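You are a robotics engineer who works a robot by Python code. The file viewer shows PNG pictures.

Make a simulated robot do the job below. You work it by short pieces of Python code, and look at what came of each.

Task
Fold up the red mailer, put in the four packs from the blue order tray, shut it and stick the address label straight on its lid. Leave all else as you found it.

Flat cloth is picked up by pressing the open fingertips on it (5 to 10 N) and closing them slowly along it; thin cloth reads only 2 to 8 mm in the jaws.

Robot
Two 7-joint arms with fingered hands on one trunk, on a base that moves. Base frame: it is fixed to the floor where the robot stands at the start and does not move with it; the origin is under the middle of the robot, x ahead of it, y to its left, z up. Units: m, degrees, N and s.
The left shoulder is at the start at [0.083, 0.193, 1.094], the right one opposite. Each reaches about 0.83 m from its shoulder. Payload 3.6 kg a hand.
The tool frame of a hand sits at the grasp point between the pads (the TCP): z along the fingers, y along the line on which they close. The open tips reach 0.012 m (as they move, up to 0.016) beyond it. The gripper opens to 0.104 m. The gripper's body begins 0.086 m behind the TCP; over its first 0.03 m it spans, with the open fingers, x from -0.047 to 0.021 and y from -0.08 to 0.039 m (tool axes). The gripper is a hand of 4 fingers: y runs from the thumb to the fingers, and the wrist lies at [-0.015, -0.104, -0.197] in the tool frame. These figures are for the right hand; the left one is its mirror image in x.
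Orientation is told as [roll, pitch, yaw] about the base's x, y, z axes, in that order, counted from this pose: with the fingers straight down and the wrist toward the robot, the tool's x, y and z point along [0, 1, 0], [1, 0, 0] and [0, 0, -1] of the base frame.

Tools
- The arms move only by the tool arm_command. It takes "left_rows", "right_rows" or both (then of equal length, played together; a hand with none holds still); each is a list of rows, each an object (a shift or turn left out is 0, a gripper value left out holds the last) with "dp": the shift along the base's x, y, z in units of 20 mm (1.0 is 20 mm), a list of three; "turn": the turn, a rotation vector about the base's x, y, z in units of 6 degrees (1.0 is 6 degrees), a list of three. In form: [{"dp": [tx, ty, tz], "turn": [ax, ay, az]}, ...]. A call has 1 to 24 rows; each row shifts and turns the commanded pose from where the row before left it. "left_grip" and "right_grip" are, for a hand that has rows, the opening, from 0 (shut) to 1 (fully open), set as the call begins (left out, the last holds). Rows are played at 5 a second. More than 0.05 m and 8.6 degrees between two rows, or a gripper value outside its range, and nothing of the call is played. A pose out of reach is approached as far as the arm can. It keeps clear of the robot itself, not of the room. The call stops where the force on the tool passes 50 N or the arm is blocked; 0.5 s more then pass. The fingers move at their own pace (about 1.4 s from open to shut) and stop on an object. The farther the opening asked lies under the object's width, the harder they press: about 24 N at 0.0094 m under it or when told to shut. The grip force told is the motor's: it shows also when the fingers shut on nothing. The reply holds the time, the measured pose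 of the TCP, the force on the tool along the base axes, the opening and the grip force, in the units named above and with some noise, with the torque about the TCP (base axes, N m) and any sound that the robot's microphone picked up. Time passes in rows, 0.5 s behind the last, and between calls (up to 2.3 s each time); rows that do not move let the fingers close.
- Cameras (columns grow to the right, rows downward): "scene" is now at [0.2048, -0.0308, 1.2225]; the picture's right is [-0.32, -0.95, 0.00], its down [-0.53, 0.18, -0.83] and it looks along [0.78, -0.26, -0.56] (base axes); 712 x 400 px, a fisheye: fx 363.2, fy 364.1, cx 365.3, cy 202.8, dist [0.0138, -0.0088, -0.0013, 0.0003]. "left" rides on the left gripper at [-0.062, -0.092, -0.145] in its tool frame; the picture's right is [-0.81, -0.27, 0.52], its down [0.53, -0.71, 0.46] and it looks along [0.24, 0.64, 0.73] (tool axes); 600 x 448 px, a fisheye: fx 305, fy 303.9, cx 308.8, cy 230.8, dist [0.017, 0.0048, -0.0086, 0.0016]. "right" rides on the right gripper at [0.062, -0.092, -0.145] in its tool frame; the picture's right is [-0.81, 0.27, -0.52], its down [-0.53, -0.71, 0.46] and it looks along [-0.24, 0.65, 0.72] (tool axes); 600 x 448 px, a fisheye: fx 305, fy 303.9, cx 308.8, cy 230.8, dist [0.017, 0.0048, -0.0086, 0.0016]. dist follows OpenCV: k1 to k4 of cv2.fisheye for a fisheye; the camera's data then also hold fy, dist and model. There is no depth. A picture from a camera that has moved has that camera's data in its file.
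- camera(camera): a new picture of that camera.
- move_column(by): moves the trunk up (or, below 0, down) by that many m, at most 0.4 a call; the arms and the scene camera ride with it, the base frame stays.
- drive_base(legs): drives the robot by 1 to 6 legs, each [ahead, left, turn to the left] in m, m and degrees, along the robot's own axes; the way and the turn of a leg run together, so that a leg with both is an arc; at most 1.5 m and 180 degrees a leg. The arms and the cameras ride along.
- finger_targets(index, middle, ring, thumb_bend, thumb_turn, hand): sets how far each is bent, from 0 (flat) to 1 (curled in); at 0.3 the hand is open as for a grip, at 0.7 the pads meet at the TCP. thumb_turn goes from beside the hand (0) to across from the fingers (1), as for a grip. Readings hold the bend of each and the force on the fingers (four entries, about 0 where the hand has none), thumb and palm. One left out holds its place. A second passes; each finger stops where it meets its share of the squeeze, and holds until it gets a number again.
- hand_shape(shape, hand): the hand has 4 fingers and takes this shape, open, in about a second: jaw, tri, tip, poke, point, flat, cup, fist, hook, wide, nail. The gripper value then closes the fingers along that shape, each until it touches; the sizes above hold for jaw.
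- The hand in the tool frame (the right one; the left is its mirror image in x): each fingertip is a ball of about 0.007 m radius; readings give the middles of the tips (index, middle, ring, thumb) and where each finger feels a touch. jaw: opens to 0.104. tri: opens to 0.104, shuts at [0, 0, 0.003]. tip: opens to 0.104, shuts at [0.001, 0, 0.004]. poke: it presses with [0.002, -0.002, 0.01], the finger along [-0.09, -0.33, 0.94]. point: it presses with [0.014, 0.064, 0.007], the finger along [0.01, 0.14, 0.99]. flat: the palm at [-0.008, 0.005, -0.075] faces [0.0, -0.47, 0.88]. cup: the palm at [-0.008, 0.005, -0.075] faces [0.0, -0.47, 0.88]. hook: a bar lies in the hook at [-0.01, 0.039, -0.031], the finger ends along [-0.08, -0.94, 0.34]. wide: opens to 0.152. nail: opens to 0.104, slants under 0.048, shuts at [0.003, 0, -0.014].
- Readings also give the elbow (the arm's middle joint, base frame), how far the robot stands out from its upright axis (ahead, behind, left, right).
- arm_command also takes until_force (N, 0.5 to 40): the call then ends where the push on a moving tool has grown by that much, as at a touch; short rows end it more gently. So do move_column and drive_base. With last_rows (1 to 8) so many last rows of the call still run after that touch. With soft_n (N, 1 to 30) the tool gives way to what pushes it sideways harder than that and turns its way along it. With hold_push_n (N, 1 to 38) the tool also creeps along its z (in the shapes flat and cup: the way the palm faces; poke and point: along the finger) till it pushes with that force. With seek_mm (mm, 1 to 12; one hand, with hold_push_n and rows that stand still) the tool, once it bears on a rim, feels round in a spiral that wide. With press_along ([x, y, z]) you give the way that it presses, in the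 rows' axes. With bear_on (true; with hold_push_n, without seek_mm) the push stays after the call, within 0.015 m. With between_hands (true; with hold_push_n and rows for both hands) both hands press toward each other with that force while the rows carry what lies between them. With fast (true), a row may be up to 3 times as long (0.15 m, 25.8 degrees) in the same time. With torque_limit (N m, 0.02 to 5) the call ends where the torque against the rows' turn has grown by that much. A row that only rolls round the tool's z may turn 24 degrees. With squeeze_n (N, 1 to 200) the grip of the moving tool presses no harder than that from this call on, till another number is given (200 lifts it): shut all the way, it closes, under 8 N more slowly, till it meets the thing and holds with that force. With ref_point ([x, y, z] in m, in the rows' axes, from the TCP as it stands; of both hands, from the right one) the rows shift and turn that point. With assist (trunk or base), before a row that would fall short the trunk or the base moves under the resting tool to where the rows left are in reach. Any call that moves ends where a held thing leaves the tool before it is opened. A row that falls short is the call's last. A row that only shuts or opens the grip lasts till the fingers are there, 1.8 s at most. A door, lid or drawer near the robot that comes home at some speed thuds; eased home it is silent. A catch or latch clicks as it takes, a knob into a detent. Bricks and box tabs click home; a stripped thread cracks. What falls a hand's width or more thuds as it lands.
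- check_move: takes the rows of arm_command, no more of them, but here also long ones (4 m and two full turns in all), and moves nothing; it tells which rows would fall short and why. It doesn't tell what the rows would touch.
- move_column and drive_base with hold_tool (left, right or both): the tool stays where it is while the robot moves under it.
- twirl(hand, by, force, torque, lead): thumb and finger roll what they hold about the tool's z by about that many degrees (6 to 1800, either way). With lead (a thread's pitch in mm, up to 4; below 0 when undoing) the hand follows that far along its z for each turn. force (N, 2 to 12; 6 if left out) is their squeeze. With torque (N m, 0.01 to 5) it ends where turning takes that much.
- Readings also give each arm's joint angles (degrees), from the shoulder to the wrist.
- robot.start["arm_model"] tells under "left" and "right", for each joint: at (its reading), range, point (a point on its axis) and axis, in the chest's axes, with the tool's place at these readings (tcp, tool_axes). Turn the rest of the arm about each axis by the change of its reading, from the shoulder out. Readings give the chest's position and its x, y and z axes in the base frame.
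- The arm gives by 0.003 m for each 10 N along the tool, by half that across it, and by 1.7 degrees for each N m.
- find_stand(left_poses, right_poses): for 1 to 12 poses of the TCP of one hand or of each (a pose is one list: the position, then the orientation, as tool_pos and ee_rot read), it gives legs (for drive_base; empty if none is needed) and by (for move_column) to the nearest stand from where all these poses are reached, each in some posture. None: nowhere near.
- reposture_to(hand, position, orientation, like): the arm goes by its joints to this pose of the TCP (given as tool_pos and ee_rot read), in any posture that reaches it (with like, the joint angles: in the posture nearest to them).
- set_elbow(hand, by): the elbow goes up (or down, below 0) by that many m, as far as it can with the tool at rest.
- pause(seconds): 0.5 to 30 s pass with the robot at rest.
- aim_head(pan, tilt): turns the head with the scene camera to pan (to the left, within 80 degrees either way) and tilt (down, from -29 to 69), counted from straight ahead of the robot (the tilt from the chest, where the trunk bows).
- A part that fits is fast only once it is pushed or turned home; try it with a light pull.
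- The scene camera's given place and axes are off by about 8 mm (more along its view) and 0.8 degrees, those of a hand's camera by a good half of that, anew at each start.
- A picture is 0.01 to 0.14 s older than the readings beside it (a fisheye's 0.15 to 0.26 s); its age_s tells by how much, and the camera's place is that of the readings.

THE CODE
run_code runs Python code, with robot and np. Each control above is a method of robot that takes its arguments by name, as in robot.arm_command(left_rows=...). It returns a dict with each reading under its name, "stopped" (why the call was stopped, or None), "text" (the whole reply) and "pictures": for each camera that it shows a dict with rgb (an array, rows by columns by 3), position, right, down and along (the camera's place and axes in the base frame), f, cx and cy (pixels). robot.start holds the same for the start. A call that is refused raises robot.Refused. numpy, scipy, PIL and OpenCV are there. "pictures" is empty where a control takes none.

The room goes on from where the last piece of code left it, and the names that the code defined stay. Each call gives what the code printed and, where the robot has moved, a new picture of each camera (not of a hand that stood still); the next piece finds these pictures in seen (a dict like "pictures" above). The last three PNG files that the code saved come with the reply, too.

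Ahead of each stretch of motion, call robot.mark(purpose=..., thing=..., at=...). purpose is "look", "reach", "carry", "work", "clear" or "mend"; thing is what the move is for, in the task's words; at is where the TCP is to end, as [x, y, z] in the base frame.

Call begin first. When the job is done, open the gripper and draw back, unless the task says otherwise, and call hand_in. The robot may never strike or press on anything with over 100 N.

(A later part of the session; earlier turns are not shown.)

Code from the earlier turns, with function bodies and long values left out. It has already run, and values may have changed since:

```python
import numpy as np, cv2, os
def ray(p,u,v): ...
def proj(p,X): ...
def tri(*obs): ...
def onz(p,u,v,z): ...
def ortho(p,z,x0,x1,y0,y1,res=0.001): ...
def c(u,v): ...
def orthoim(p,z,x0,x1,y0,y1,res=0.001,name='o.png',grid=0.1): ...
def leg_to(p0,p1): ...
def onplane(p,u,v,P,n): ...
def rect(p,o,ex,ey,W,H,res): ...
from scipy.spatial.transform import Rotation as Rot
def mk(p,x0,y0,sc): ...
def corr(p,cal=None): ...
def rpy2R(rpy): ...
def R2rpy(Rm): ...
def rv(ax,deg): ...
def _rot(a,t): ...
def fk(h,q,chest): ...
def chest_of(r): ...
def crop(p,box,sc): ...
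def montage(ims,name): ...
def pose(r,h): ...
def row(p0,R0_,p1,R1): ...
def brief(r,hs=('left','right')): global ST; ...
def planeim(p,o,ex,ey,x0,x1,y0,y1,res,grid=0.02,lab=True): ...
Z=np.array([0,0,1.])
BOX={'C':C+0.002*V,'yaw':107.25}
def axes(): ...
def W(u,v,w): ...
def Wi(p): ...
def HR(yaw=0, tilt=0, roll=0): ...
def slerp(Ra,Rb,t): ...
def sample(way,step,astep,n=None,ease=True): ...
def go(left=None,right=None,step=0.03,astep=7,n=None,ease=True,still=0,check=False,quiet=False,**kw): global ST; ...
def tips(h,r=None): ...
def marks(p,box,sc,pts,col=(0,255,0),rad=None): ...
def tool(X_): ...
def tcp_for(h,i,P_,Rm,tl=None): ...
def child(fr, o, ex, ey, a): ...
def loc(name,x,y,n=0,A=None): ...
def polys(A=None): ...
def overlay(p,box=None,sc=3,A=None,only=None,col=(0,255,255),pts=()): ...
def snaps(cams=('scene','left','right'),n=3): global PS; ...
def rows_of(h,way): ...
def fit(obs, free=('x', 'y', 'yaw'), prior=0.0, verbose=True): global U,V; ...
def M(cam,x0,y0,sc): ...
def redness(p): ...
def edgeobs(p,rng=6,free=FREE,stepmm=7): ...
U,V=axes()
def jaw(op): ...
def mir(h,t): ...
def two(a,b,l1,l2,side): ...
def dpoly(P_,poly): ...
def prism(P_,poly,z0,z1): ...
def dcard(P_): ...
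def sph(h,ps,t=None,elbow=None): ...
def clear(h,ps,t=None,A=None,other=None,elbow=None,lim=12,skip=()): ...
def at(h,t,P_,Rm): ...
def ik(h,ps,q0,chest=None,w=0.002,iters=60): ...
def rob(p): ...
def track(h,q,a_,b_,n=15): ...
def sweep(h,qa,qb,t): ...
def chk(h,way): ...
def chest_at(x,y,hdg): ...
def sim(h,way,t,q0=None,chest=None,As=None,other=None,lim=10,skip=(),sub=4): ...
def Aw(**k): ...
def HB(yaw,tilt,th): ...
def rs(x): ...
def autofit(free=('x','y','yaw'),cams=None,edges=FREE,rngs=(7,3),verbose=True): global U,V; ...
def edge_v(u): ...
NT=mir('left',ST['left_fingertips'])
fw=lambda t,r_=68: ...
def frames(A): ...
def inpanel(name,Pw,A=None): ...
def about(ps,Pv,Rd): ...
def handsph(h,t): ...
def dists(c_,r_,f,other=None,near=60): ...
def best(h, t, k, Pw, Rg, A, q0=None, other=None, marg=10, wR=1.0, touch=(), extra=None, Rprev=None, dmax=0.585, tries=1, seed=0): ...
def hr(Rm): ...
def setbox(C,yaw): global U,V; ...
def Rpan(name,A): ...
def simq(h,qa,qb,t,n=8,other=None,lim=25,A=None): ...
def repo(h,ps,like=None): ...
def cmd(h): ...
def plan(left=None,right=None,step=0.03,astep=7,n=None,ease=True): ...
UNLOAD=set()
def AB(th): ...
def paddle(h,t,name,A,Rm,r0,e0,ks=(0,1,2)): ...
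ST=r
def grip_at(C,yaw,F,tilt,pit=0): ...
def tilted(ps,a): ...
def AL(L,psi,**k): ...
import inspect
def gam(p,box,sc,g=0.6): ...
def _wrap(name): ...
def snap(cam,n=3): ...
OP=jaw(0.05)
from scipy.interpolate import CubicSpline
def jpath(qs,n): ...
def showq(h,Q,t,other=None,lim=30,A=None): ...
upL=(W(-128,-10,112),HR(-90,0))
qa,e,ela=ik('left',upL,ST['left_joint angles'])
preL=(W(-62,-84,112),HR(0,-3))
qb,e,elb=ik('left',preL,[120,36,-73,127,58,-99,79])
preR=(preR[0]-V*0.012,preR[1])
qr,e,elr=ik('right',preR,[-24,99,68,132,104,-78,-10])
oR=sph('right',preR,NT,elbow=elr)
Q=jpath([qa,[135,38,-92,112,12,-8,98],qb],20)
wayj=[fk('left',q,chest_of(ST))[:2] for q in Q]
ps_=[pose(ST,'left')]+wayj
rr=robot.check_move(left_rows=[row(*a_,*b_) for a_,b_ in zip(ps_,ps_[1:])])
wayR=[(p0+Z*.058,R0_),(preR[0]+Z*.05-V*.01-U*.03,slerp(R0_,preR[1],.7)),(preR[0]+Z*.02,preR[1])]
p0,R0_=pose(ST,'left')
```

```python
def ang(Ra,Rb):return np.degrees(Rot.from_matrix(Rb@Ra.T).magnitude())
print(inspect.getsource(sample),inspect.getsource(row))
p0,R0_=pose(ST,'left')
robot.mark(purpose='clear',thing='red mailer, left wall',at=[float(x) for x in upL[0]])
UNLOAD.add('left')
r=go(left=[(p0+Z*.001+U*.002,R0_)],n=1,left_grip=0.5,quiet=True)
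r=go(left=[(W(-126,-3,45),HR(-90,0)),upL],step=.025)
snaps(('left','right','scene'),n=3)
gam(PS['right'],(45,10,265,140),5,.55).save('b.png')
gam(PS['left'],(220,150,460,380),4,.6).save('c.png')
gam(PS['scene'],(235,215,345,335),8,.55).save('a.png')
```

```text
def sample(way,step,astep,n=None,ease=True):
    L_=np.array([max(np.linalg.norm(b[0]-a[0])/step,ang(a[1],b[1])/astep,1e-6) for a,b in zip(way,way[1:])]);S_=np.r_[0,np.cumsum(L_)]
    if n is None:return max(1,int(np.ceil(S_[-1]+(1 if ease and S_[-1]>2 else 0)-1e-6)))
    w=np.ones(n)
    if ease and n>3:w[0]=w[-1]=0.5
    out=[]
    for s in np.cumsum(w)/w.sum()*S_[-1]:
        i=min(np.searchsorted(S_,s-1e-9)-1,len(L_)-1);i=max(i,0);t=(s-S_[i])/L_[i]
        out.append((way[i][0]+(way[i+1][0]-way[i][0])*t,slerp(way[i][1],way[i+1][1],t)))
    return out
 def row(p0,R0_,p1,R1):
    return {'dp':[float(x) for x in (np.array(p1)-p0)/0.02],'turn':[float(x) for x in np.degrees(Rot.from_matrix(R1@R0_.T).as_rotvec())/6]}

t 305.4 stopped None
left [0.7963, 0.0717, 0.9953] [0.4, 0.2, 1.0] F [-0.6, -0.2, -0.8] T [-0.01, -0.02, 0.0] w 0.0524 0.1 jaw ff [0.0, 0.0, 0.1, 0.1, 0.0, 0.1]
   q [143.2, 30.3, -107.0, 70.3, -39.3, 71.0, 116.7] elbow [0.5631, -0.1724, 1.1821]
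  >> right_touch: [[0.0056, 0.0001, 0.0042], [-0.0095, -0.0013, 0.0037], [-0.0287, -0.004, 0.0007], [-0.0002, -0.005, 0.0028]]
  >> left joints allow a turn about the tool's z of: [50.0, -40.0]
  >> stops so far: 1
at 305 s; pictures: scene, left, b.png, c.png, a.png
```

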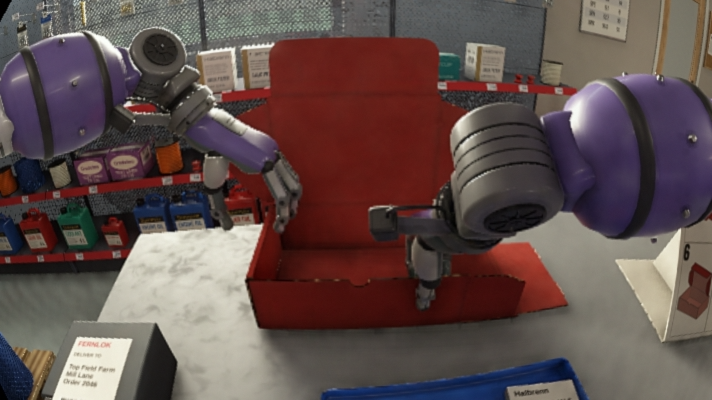

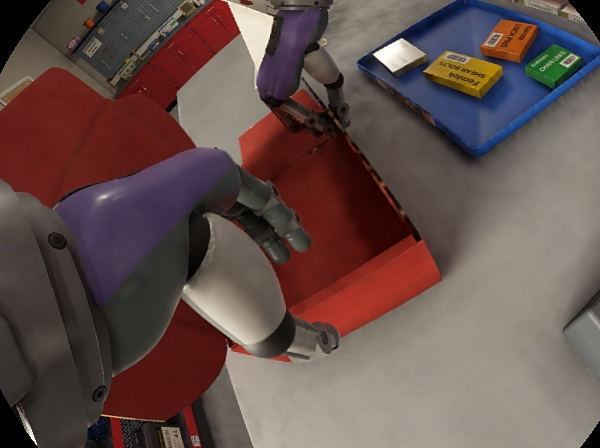

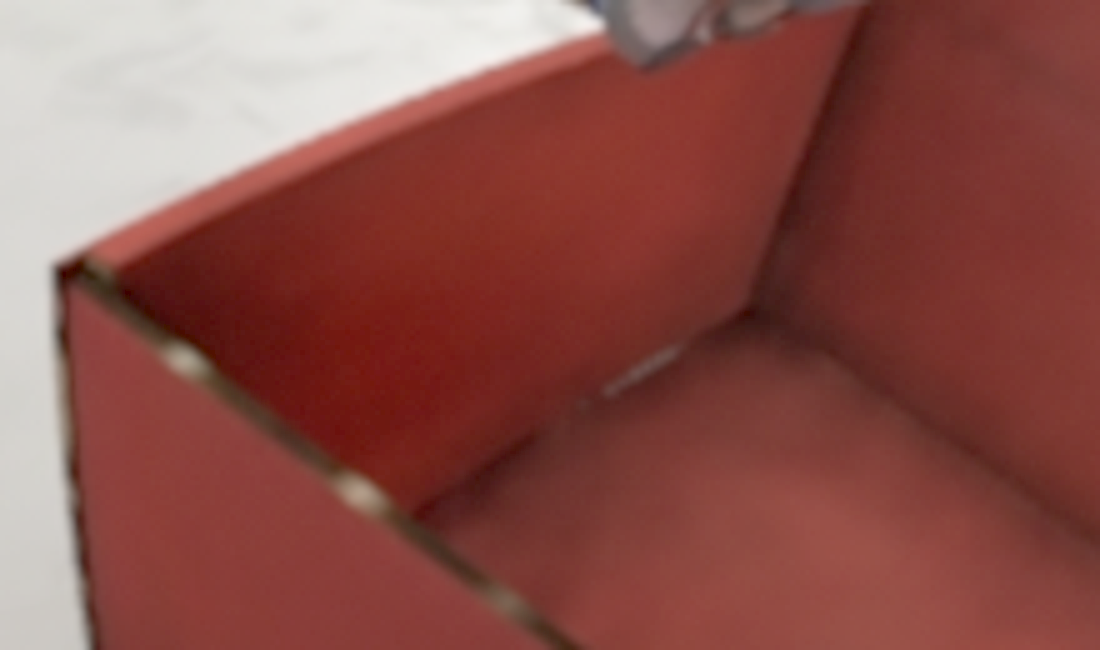

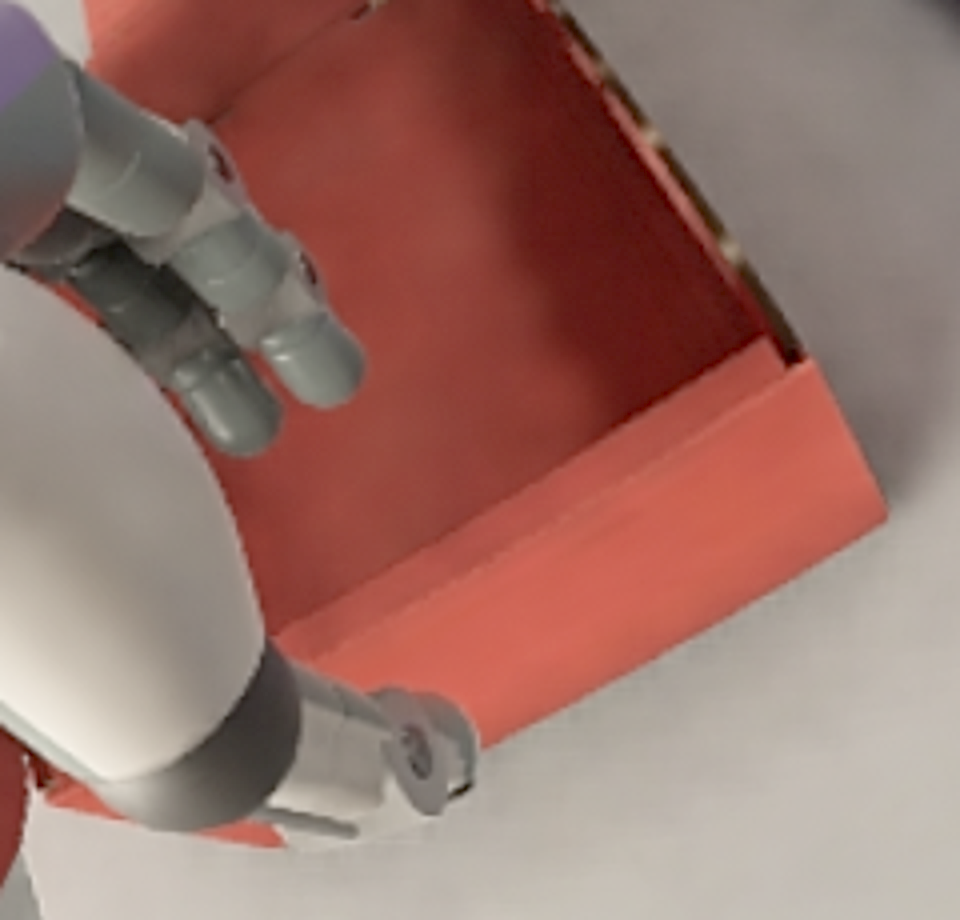

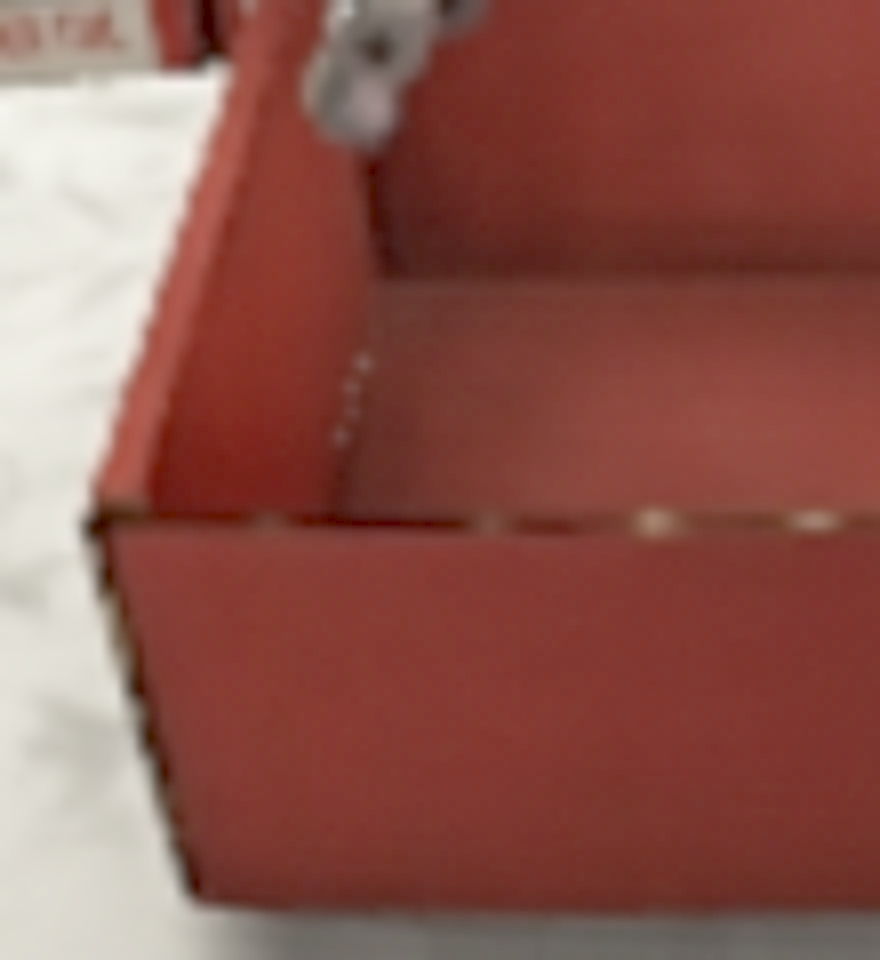

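```python
p0,R0_=pose(ST,'right');upR=(p0+Z*.058,R0_)
robot.mark(purpose='clear',thing='red mailer, front wall',at=[float(x) for x in upR[0]])
UNLOAD.add('right')
r=go(right=[(p0+Z*.001,R0_)],n=1,right_grip=0.4,quiet=True)
r=go(right=[upR],step=.025)
robot.mark(purpose='reach',thing='red mailer, right front ear',at=[float(x) for x in preR[0]+Z*.02])
r=robot.hand_shape(shape='nail',hand='right');brief(r,['right'])
def both(wl,wr,tl_,tr_,nl,nr,dl=0,dr=0,step=.03,astep=7):
    pl=[pose(ST,'left')]*(dl+1)+(sample([pose(ST,'left')]+wl,step,astep,nl) if wl else []);pr=[pose(ST,'right')]*(dr+1)+(sample([pose(ST,'right')]+wr,step,astep,nr) if wr else [])
    N=max(len(pl),len(pr));pl+=[pl[-1]]*(N-len(pl));pr+=[pr[-1]]*(N-len(pr));return pl,pr
def simboth(pl,pr,tl_,tr_,lim=25,every=2,A=None):
    ql=ST['left_joint angles'];qr=ST['right_joint angles']
    for i,(a,b) in enumerate(zip(pl,pr)):
        ql,e1,el=ik('left',a,ql);qr,e2,er=ik('right',b,qr)
        if i%every==0 or i==len(pl)-1:print(i,ql.round().astype(int),qr.round().astype(int),round(e1*1e3),round(e2*1e3),clear('left',a,tl_,A=A,elbow=el,other=sph('right',b,tr_,elbow=er),lim=lim),'| R',clear('right',b,tr_,A=A,elbow=er,lim=lim))
def rowsof(ps):return [row(*a,*b) for a,b in zip(ps,ps[1:])]
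def play(pl,pr,**kw):
    global ST
    L_=rowsof(pl) if pl else None;R_=rowsof(pr) if pr else None;N=len(L_ or R_)
    for i in range(0,N,24):
        k={}
        if L_:k['left_rows']=L_[i:i+24]
        if R_:k['right_rows']=R_[i:i+24]
        r=robot.arm_command(**k,**kw);ST=r
        if r['stopped'] or i+24>=N:brief(r,[x[:-5] for x in k]);return r
        brief(r,[])
wr=[(preR[0]+Z*.05-V*.01-U*.03,slerp(R0_,preR[1],.7)),(preR[0]+Z*.012,preR[1])]
pl,pr=both(wayj[1:],wr,OP,NT,24,11)
print(max(ang(a[1],b[1]) for a,b in zip(pl,pl[1:])),max(np.linalg.norm(a[0]-b[0]) for a,b in zip(pl,pl[1:])),max(ang(a[1],b[1]) for a,b in zip(pr,pr[1:])))
simboth(pl,pr,OP,jaw(.05),lim=40)
print(robot.check_move(left_rows=rowsof(pl),right_rows=rowsof(pr))['text'][:300])
```

```text
t 307.5 stopped None
right [0.9964, 0.0052, 0.9893] [0.0, 2.9, 94.9] F [0.4, -0.2, 0.0] T [-0.01, -0.02, -0.03] w 0.0394 0.0 jaw ff [0.0, 0.1, 0.0, 0.0, 0.0, 0.0]
   q [-24.4, 132.9, 72.5, 124.9, 78.2, -76.0, 80.5] elbow [1.2967, -0.1666, 1.2104]
  >> right joints allow a turn about the tool's z of: [40.0, -140.0]
  >> stops so far: 1
t 308.4 stopped None
right [0.9964, 0.005, 0.9896] [0.1, 2.9, 94.9] F [0.1, 0.1, -0.6] T [0.03, 0.02, -0.01] w 0.0935 0.0 nail ff [0.0, 0.0, 0.0, 0.1, 0.0, 0.1]
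   q [-24.4, 132.9, 72.6, 125.0, 78.3, -76.0, 80.6] elbow [1.2967, -0.1666, 1.2104]
  >> stops so far: 1
6.9446491001416835 0.029762781857750095 6.327556722831528
0 [ 143   30 -107   70  -39   71  117] [-24 133  73 125  78 -76  81] 0 0 {'t0-eFL': 39, 't2-L': 35, 't3-L': 37, 't1-L': 32, 't0-L': 32, 't2-Lc': 29, 'f1-Lc': 35, 'f2-Lc': 39, 'f0-Lc': 36, 't3-Lc': 38, 't1-Lc': 25, 't0-Lc': 26, 't2-Li': 29, 'f1-Li': 36, 'f2-Li': 39, 'f0-Li': 37, 't1-Li': 26, 't0-Li': 26} | R {'t2-F': 35, 't3-F': 33, 't1-F': 31, 't0-F': 31}
2 [ 141   32 -103   75  -36   64  116] [-23 124  73 128  83 -74  66] 0 0 {'t3-eFL': 34, 'th-L': 34, 't3-L': 25, 'th-Lc': 32, 't3-Lc': 22, 'th-Li': 35, 't3-Li': 24} | R {'t2-F': 22, 'f1-F': 26, 'f2-F': 32, 'f0-F': 25, 't1-F': 16, 't0-F': 15, 't2-eFR': 24, 'f1-eFR': 31, 'f2-eFR': 34, 'f0-eFR': 40, 't1-eFR': 22, 't0-eFR': 32}
4 [137  34 -98  83 -31  53 116] [-21 113  73 131  90 -74  44] 0 0 {} | R {'t2-F': 39, 'f1-F': 29, 'f0-F': 26, 't1-F': 27, 't0-F': 25, 't2-eFR': 23, 'f1-eFR': 26, 'f2-eFR': 29, 'f0-eFR': 28, 't1-eFR': 21, 't0-eFR': 25}
6 [134  36 -92  92 -27  39 117] [-19 103  74 131  99 -78  23] 0 0 {} | R {}
8 [132  37 -89 101 -24  22 120] [-19  97  74 130 105 -83   3] 0 0 {} | R {}
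10 [135  38 -92 108 -22   3 127] [-23  98  71 125 106 -83 -14] 0 0 {} | R {'f1-tray': 39, 'f0-tray': 37, 't1-tray': 31, 't0-tray': 30}
12 [ 145   37 -103  114  -15  -14  133] [-23  98  71 124 107 -83 -18] 0 0 {} | R {'f2-eFR': 37, 't2-tray': 36, 'f1-tray': 32, 'f0-tray': 30, 't1-tray': 25, 't0-tray': 24}
14 [ 156   33 -114  117   -1  -26  135] [-23  98  71 124 107 -83 -18] 0 0 {} | R {'f2-eFR': 37, 't2-tray': 36, 'f1-tray': 32, 'f0-tray': 30, 't1-tray': 25, 't0-tray': 24}
16 [ 165   28 -123  118   16  -32  135] [-23  98  71 124 107 -83 -18] 0 0 {} | R {'f2-eFR': 37, 't2-tray': 36, 'f1-tray': 32, 'f0-tray': 30, 't1-tray': 25, 't0-tray': 24}
18 [ 170   24 -127  117   38  -35  125] [-23  98  71 124 107 -83 -18] 0 0 {} | R {'f2-eFR': 37, 't2-tray': 36, 'f1-tray': 32, 'f0-tray': 30, 't1-tray': 25, 't0-tray': 24}
20 [ 170   23 -125  117   61  -42  108] [-23  98  71 124 107 -83 -18] 0 0 {} | R {'f2-eFR': 37, 't2-tray': 36, 'f1-tray': 32, 'f0-tray': 30, 't1-tray': 25, 't0-tray': 24}
22 [ 170   22 -124  116   79  -50   95] [-23  98  71 124 107 -83 -18] 0 0 {'t3-F': 32} | R {'f2-eFR': 37, 't2-tray': 36, 'f1-tray': 32, 'f0-tray': 30, 't1-tray': 25, 't0-tray': 24}
24 [ 170   21 -123  115   90  -57   86] [-23  98  71 124 107 -83 -18] 0 0 {'t2-F': 35, 't3-F': 37, 't1-F': 32, 't0-F': 33, 't2-eFL': 39, 't2-L': 36, 't2-Lc': 29, 'f2-Lc': 35, 't2-Li': 29, 'f2-Li': 36} | R {'f2-eFR': 37, 't2-tray': 36, 'f1-tray': 32, 'f0-tray': 30, 't1-tray': 25, 't0-tray': 24}
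every row is in reach
left fingertips at the last pose, as now bent (base frame): [[0.868, 0.033, 0.987], [0.851, 0.033, 0.987], [0.835, 0.034, 0.991], [0.863, -0.034, 0.992]]
right fingertips at the last pose, as now bent (base frame): [[1.134, -0.061, 0.934], [1.177, -0.07, 1.001], [1.185, -0.056,
at 308 s; pictures: scene, right
```

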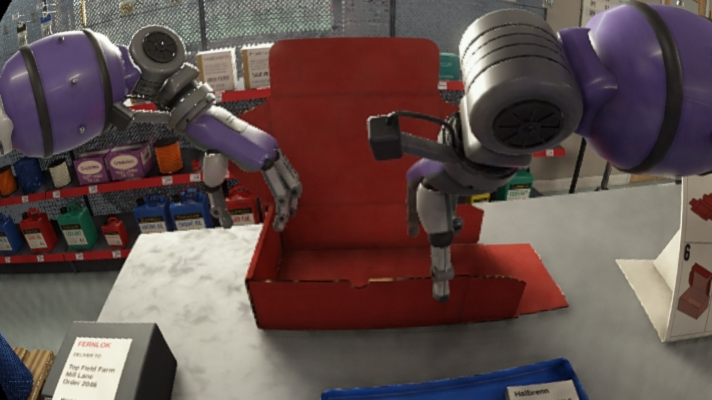

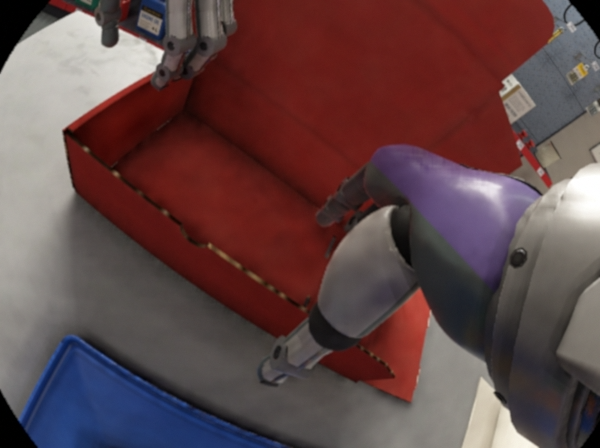

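```python
snaps(('right',),n=3);gam(PS['right'],(55,70,255,220),5,.55).save('b.png')
wr=[(pose(ST,'right')[0]+Z*.012-V*.03+U*.03,slerp(R0_,preR[1],.3)),(preR[0]+Z*.055-V*.01-U*.03,slerp(R0_,preR[1],.7)),(preR[0]+Z*.012,preR[1])]
pl,pr=both(wayj[1:],wr,OP,NT,24,12)
print(robot.check_move(left_rows=rowsof(pl),right_rows=rowsof(pr))['text'][:100])
robot.mark(purpose='reach',thing='red mailer, front wall and right front ear',at=[float(x) for x in pl[-1][0]])
r=play(pl,pr,right_grip=0.25)
snaps(('left',),n=3)
overlay(PS['left'],None,2).save('c.png')
```

```text
every row is in reach
left fingertips at the last pose, as now bent (base frame): [[0.868, 0.033, 0.
t 313.9 stopped None
left [0.8631, 0.0009, 0.9937] [-0.1, 2.7, 91.2] F [-0.1, 0.3, -1.4] T [0.0, 0.02, 0.04] w 0.0524 0.1 jaw ff [0.1, 0.0, 0.0, 0.1, 0.0, 0.0]
   q [155.6, 27.4, -106.7, 115.4, 81.0, -72.1, 85.4] elbow [0.5834, -0.1927, 1.2413]
right [1.1848, -0.0832, 0.9567] [0.1, 19.9, 155.9] F [0.8, -0.5, -0.7] T [0.01, -0.02, -0.02] w 0.0256 0.1 nail ff [0.0, 0.1, 0.0, 0.1, 0.0, 0.0]
   q [-27.5, 97.3, 75.1, 123.5, 106.7, -83.7, -18.3] elbow [1.4063, -0.2969, 1.1197]
  >> left joints allow a turn about the tool's z of: [200.0, -140.0]
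  >> right joints allow a turn about the tool's z of: [60.0, -170.0]
  >> stops so far: 1
at 314 s; pictures: scene, right, left, b.png, c.png
```

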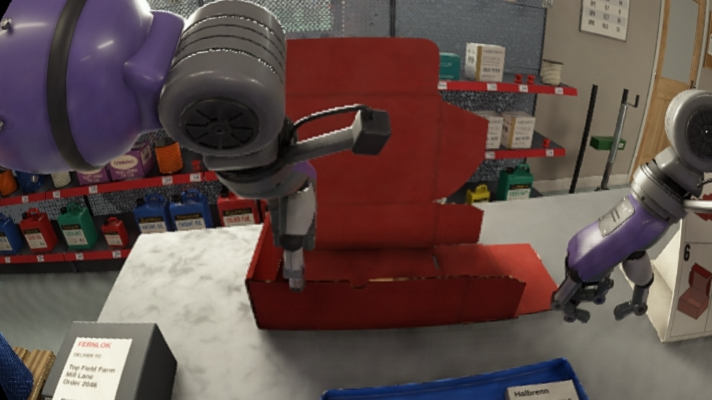

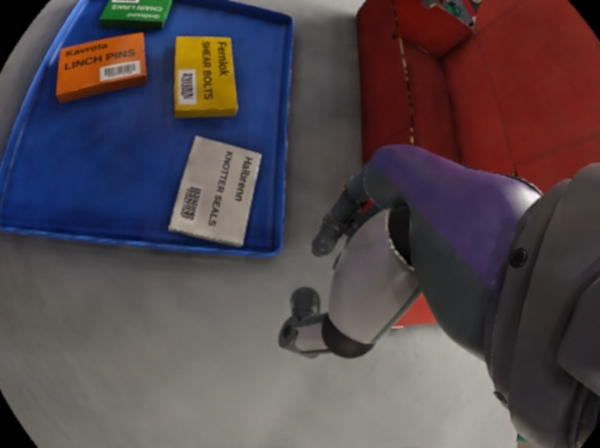

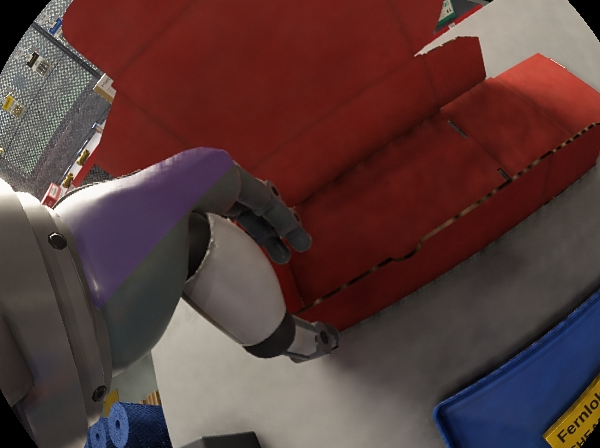

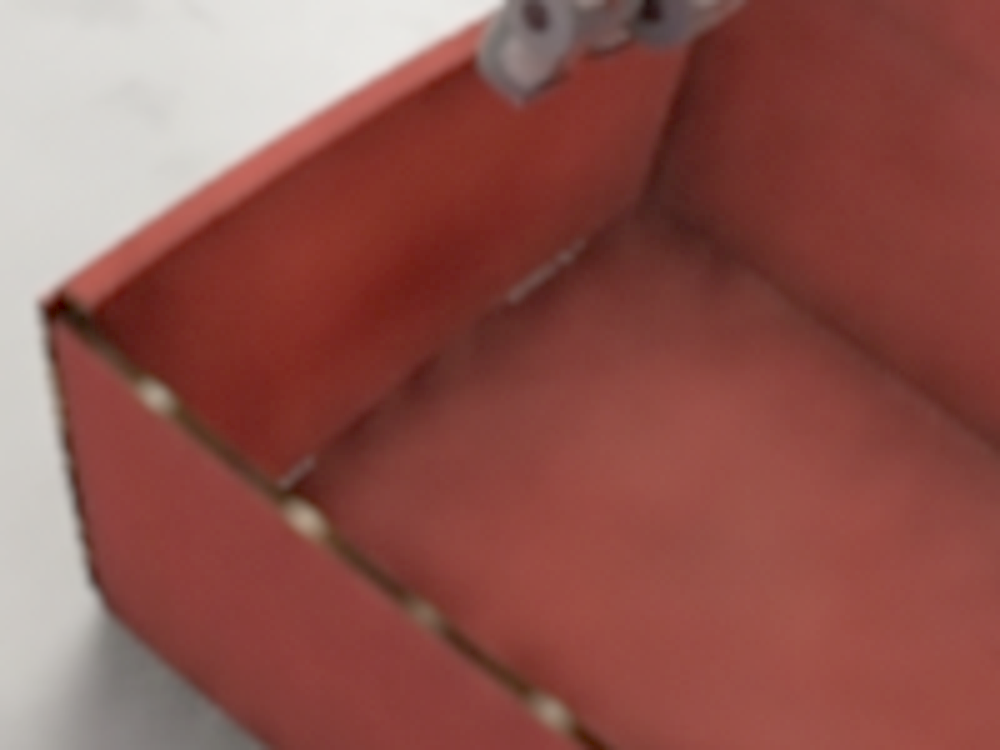

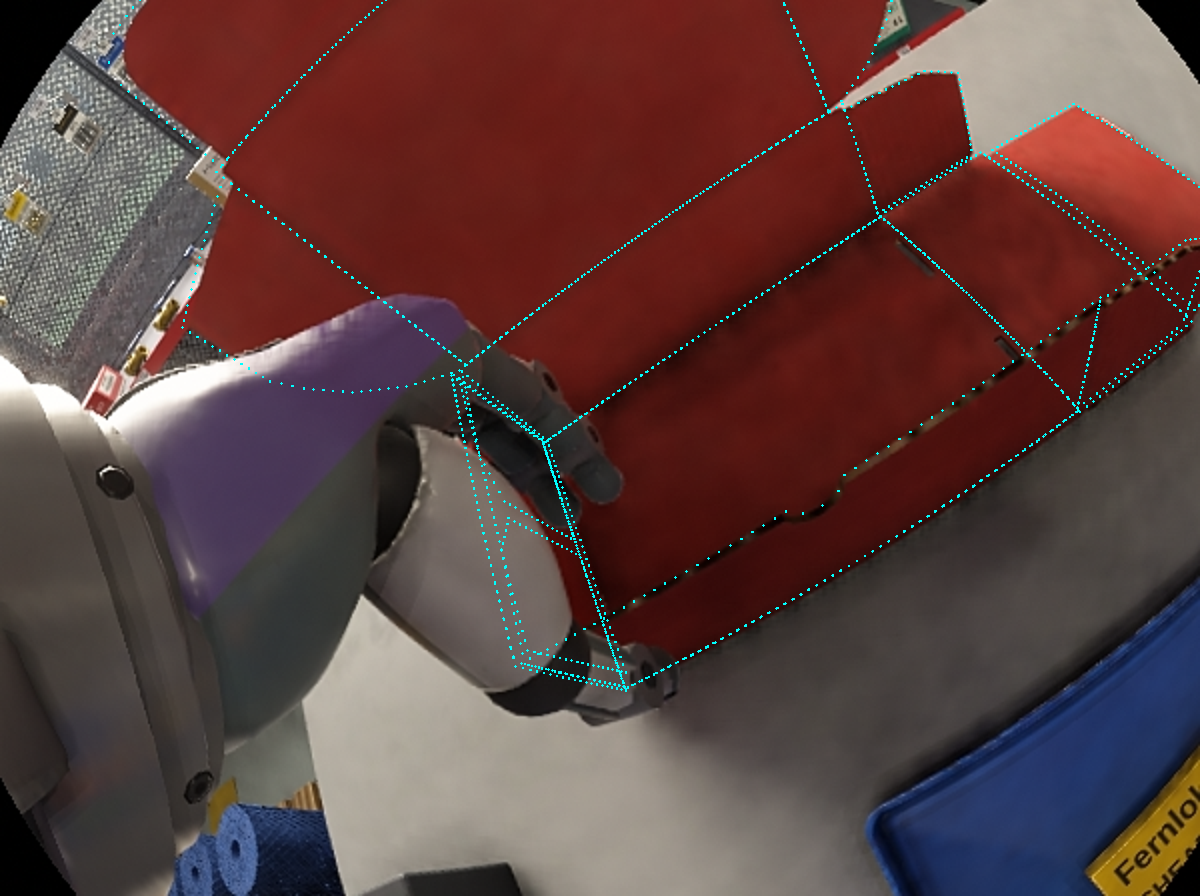

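```python
PT4=snap('right',5)
snaps(('left',),n=6)
gam(PS['left'],(270,240,350,330),11,.45).save('a.png')
gam(PS['left'],(425,95,535,205),9,.5).save('b.png')
PL1=PS['left']
```

```text
at 314 s; pictures: a.png, b.png
```

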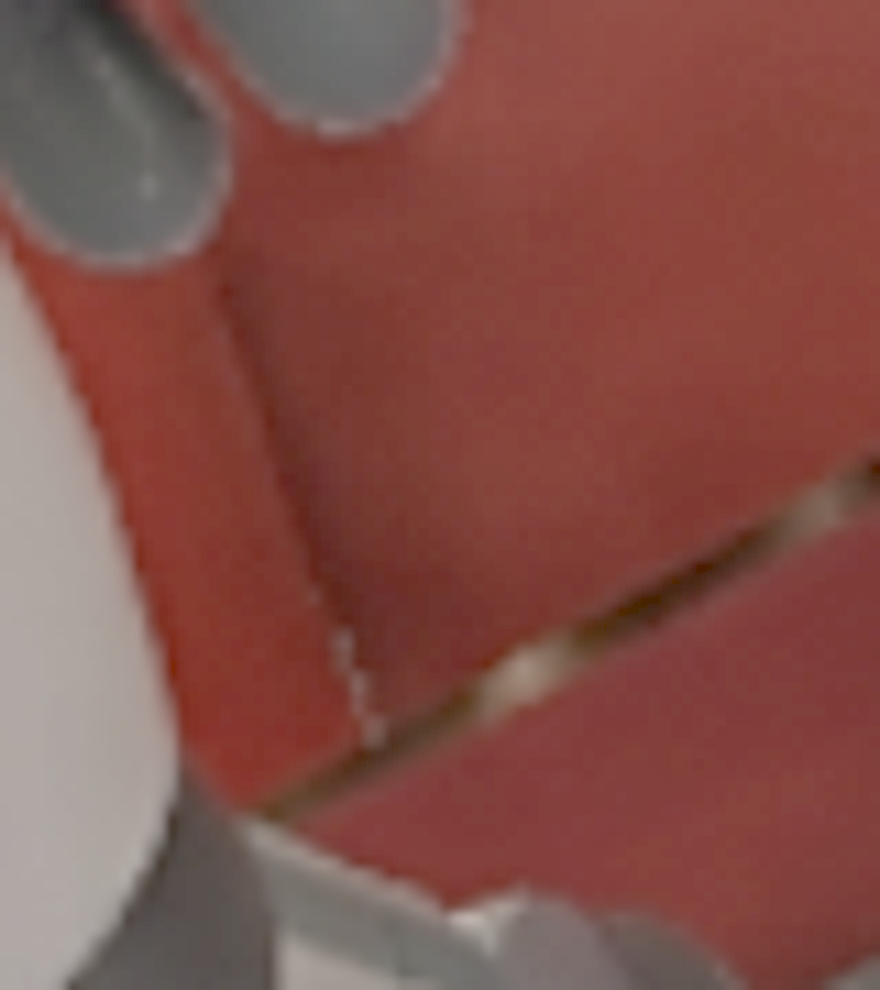

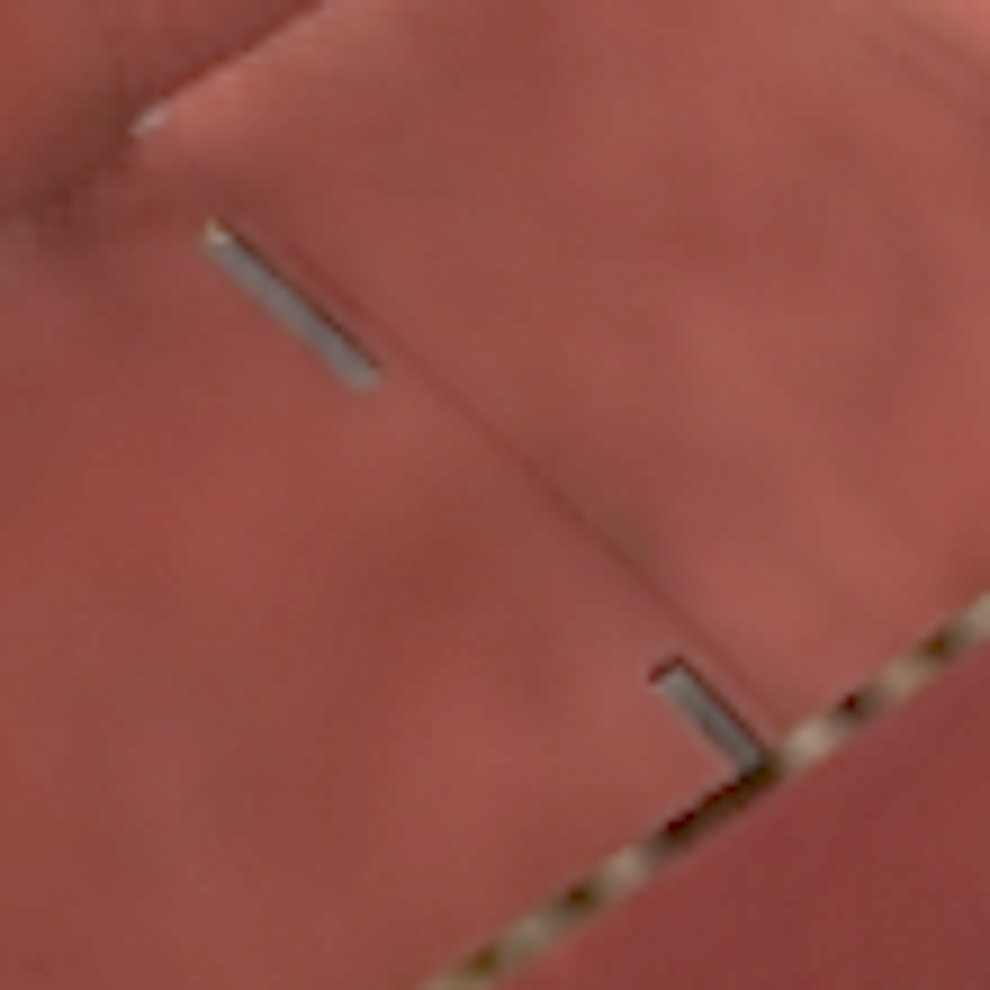

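```python
ma=mk(corr(PL1),270,240,11);mb=mk(corr(PL1),425,95,9);m2=mk(corr(PL1),0,0,2)
for nm,o,z in [('L foot',ma(222,290),.8822),('L foot',ma(300,520),.8822),('L tab',ma(340,640),.8822),('L tab',ma(375,735),.8822),
             ('R slot near',mb(203,242),.8822),('R slot near',mb(362,392),.8822),('R slot far',mb(225,218),.8822),('R slot far',mb(384,372),.8822),('R2 near',mb(648,682),.8822),('R2 far',mb(680,655),.8822),('R crease',mb(500,440),.8822),('R crease',mb(720,665),.8822),
             ('notchL',m2(783,512),.8822+.081),('notchR',m2(843,477),.8822+.081)]:
    print(nm,Wi(onz(*o,z)).round(1))
```

```text
L foot [-118.9    9.7    0. ]
L foot [-118.9  -17.7    0. ]
L tab [-119.1  -31.1    0. ]
L tab [-118.9  -41.5    0. ]
R slot near [116.1  57.8   0. ]
R slot near [115.6  24.9   0. ]
R slot far [120.7  59.1   0. ]
R slot far [119.5  25.5   0. ]
R2 near [114.9 -28.2   0. ]
R2 far [120.  -27.7   0. ]
R crease [123.5   8.4   0. ]
R crease [122.7 -31.5   0. ]
notchL [-11.9 -81.3  81. ]
notchR [ 10.4 -82.1  81. ]
at 314 s; pictures: none, as the robot has not moved
```

```python
holdL=(W(-62,-82.5,49),HR(-4,-3))
robot.mark(purpose='reach',thing='red mailer, front wall',at=[float(x) for x in holdL[0]])
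r=go(left=[holdL],step=.022)
r=go(left=[holdL],n=1,still=4,left_grip=0.0)
print(Wi(tips('left')).round(1))
```

```text
t 315.2 stopped None
left [0.8645, 0.0, 0.9299] [0.0, 3.3, 86.8] F [-0.9, -0.8, 0.5] T [-0.02, -0.01, 0.0] w 0.0524 0.2 jaw ff [0.0, 0.0, 0.0, 0.0, 0.0, 0.0]
   q [145.4, 28.7, -106.5, 117.9, 70.4, -70.7, 85.3] elbow [0.5755, -0.1745, 1.1921]
  >> left joints allow a turn about the tool's z of: [210.0, -140.0]
  >> stops so far: 1
t 317.4 stopped None
left [0.8624, 0.0033, 0.9322] [0.1, 2.8, 86.8] F [-0.6, -0.5, 0.9] T [0.04, -0.01, 0.03] w 0.0001 23.9 jaw ff [10.2, 1.0, 1.4, 0.1, 12.7, 0.0]
   q [145.4, 29.0, -106.5, 117.9, 69.9, -70.6, 85.3] elbow [0.5724, -0.1746, 1.1935]
  >> left_touch: [[-0.0095, -0.0013, 0.0052], [0.0114, -0.003, 0.0033], [0.0275, -0.0043, 0.0002], [-0.0008, -0.006, 0.0029]]
  >> left joints allow a turn about the tool's z of: [210.0, -140.0]
  >> stops so far: 1
[[-54.7 -78.5  45.6]
 [-74.2 -77.6  46.7]
 [-91.2 -78.2  50.2]
 [-62.7 -91.4  48.2]]
at 317 s; pictures: scene, left
```

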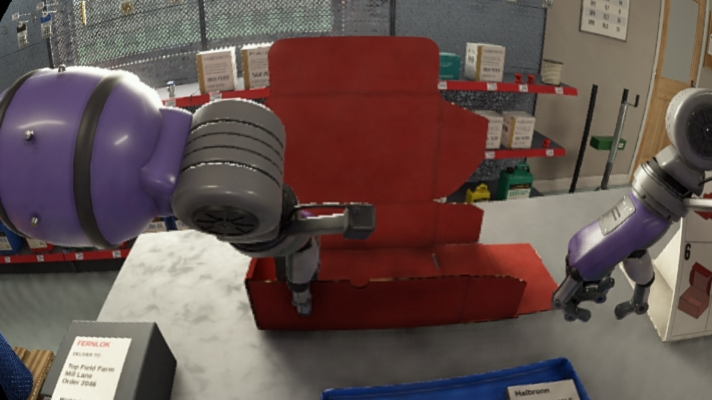

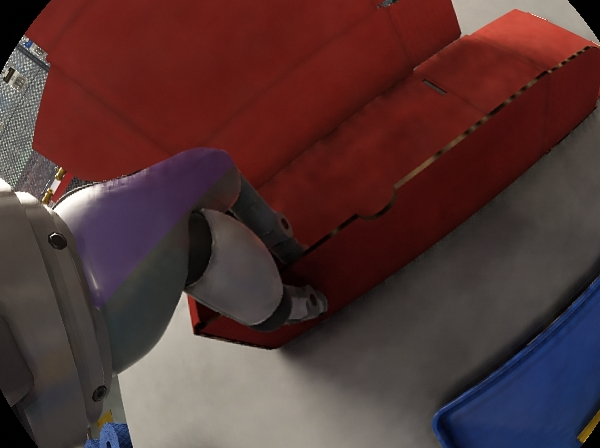

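```python
d=np.array([0.89,0.05,0])-np.r_[BOX['C'][:2],0]
pL,RL=pose(ST,'left');pR,RR=pose(ST,'right')
setbox([0.89,0.05],BOX['yaw'])
preR=paddle('right',NT,'eFR',Aw(eFR=0),HR(65,-20),54,58);preR=(preR[0]-V*0.014+Z*.006,preR[1])
print(chk('left',[(pL+d,RL)]),chk('right',[preR]));sim('right',[preR],NT,lim=25)
robot.mark(purpose='carry',thing='red mailer',at=[float(x) for x in pL+d])
r=go(left=[(pL+d,RL)],right=[preR],step=.015)
r=robot.arm_command(left_rows=[{'dp':[0,0,0]}]*4,hold_push_n=12,bear_on=True);brief(r,['left'])
robot.mark(purpose='reach',thing='red mailer, right front ear',at=[float(x) for x in preR[0]])
r=robot.finger_targets(index=0,middle=0,ring=0,hand='right');brief(r)
print(ST['right_fingertips'])
snaps()
overlay(PS['left'],None,2).save('c.png');overlay(PS['scene'],(180,60,660,400),2).save('a.png')
```

```text
every row is in reach every row is in reach
0 [-26  97  76 134 107 -83  -8] err 0 d 0.290 [ 1.41 -0.3   1.12] {'t2-eFR': 14, 'f2-eFR': 15, 't1-tray': 19}
t 318.9 stopped None
left [0.8288, -0.0323, 0.9323] [0.0, 2.6, 86.8] F [-0.3, 0.7, -0.9] T [0.02, -0.06, -0.08] w 0.0001 24.0 jaw ff [14.8, 5.3, 3.2, 0.1, 23.0, 0.1]
   q [146.7, 37.2, -107.6, 128.1, 68.0, -71.6, 87.2] elbow [0.5321, -0.203, 1.1929]
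right [1.1491, -0.1221, 0.9527] [0.1, 19.9, 155.9] F [-0.2, -1.0, 0.1] T [0.0, -0.03, 0.0] w 0.0256 0.1 nail ff [0.0, 0.0, 0.0, 0.1, 0.0, 0.1]
   q [-26.0, 97.1, 74.8, 134.0, 106.3, -81.8, -8.2] elbow [1.4091, -0.2947, 1.1226]
  >> left_touch: [[-0.0066, -0.0007, 0.0039], [0.0096, -0.0029, 0.0023], [0.0272, -0.0048, -0.0001], [-0.0007, -0.0047, 0.0018]]
  >> left joints allow a turn about the tool's z of: [230.0, -130.0]
  >> right joints allow a turn about the tool's z of: [20.0, -170.0]
  >> stops so far: 1
t 319.8 stopped None
left [0.8299, -0.0319, 0.9308] [-0.1, 2.5, 86.8] F [-1.4, -2.1, 13.5] T [-0.04, -0.01, -0.02] w 0.0001 23.9 jaw ff [16.2, 5.0, 3.7, 0.0, 26.4, 0.0]
   q [146.3, 37.2, -107.6, 128.1, 67.4, -71.6, 87.3] elbow [0.5338, -0.2057, 1.1936]
  >> left_touch: [[-0.0057, -0.0012, 0.0043], [0.0114, -0.0026, 0.0031], [0.0261, -0.0055, -0.0006], [0.0001, -0.0045, 0.0023]]
  >> left joints allow a turn about the tool's z of: [230.0, -130.0]
  >> stops so far: 1
t 321.8 stopped None
left [0.8301, -0.0316, 0.9309] [-0.1, 2.5, 86.8] F [0.2, -0.2, 12.1] T [-0.03, 0.0, -0.04] w 0.0001 24.2 jaw ff [15.2, 4.7, 4.0, 0.1, 25.0, 0.0]
   q [146.3, 37.3, -107.6, 128.1, 67.5, -71.6, 87.2] elbow [0.5338, -0.2057, 1.1936]
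right [1.149, -0.1231, 0.9524] [0.1, 19.8, 155.9] F [0.9, -0.2, 0.5] T [0.02, -0.03, 0.04] w 0.0809 0.0 fingers ff [0.0, 0.0, 0.0, 0.0, 0.0, 0.0]
   q [-26.0, 97.1, 74.8, 133.9, 106.4, -81.8, -8.3] elbow [1.4091, -0.2947, 1.1226]
  >> left_touch: [[-0.0065, -0.0009, 0.0037], [0.0114, -0.004, 0.0029], [0.0263, -0.0062, -0.0006], [-0.0001, -0.005, 0.0029]]
  >> stops so far: 1
[[0.0097, 0.075, -0.0134], [-0.0089, 0.034, -0.0086], [-0.0269, 0.0216, -0.0161], [0.002, -0.0209, -0.0153]]
at 322 s; pictures: scene, right, left, c.png, a.png
```

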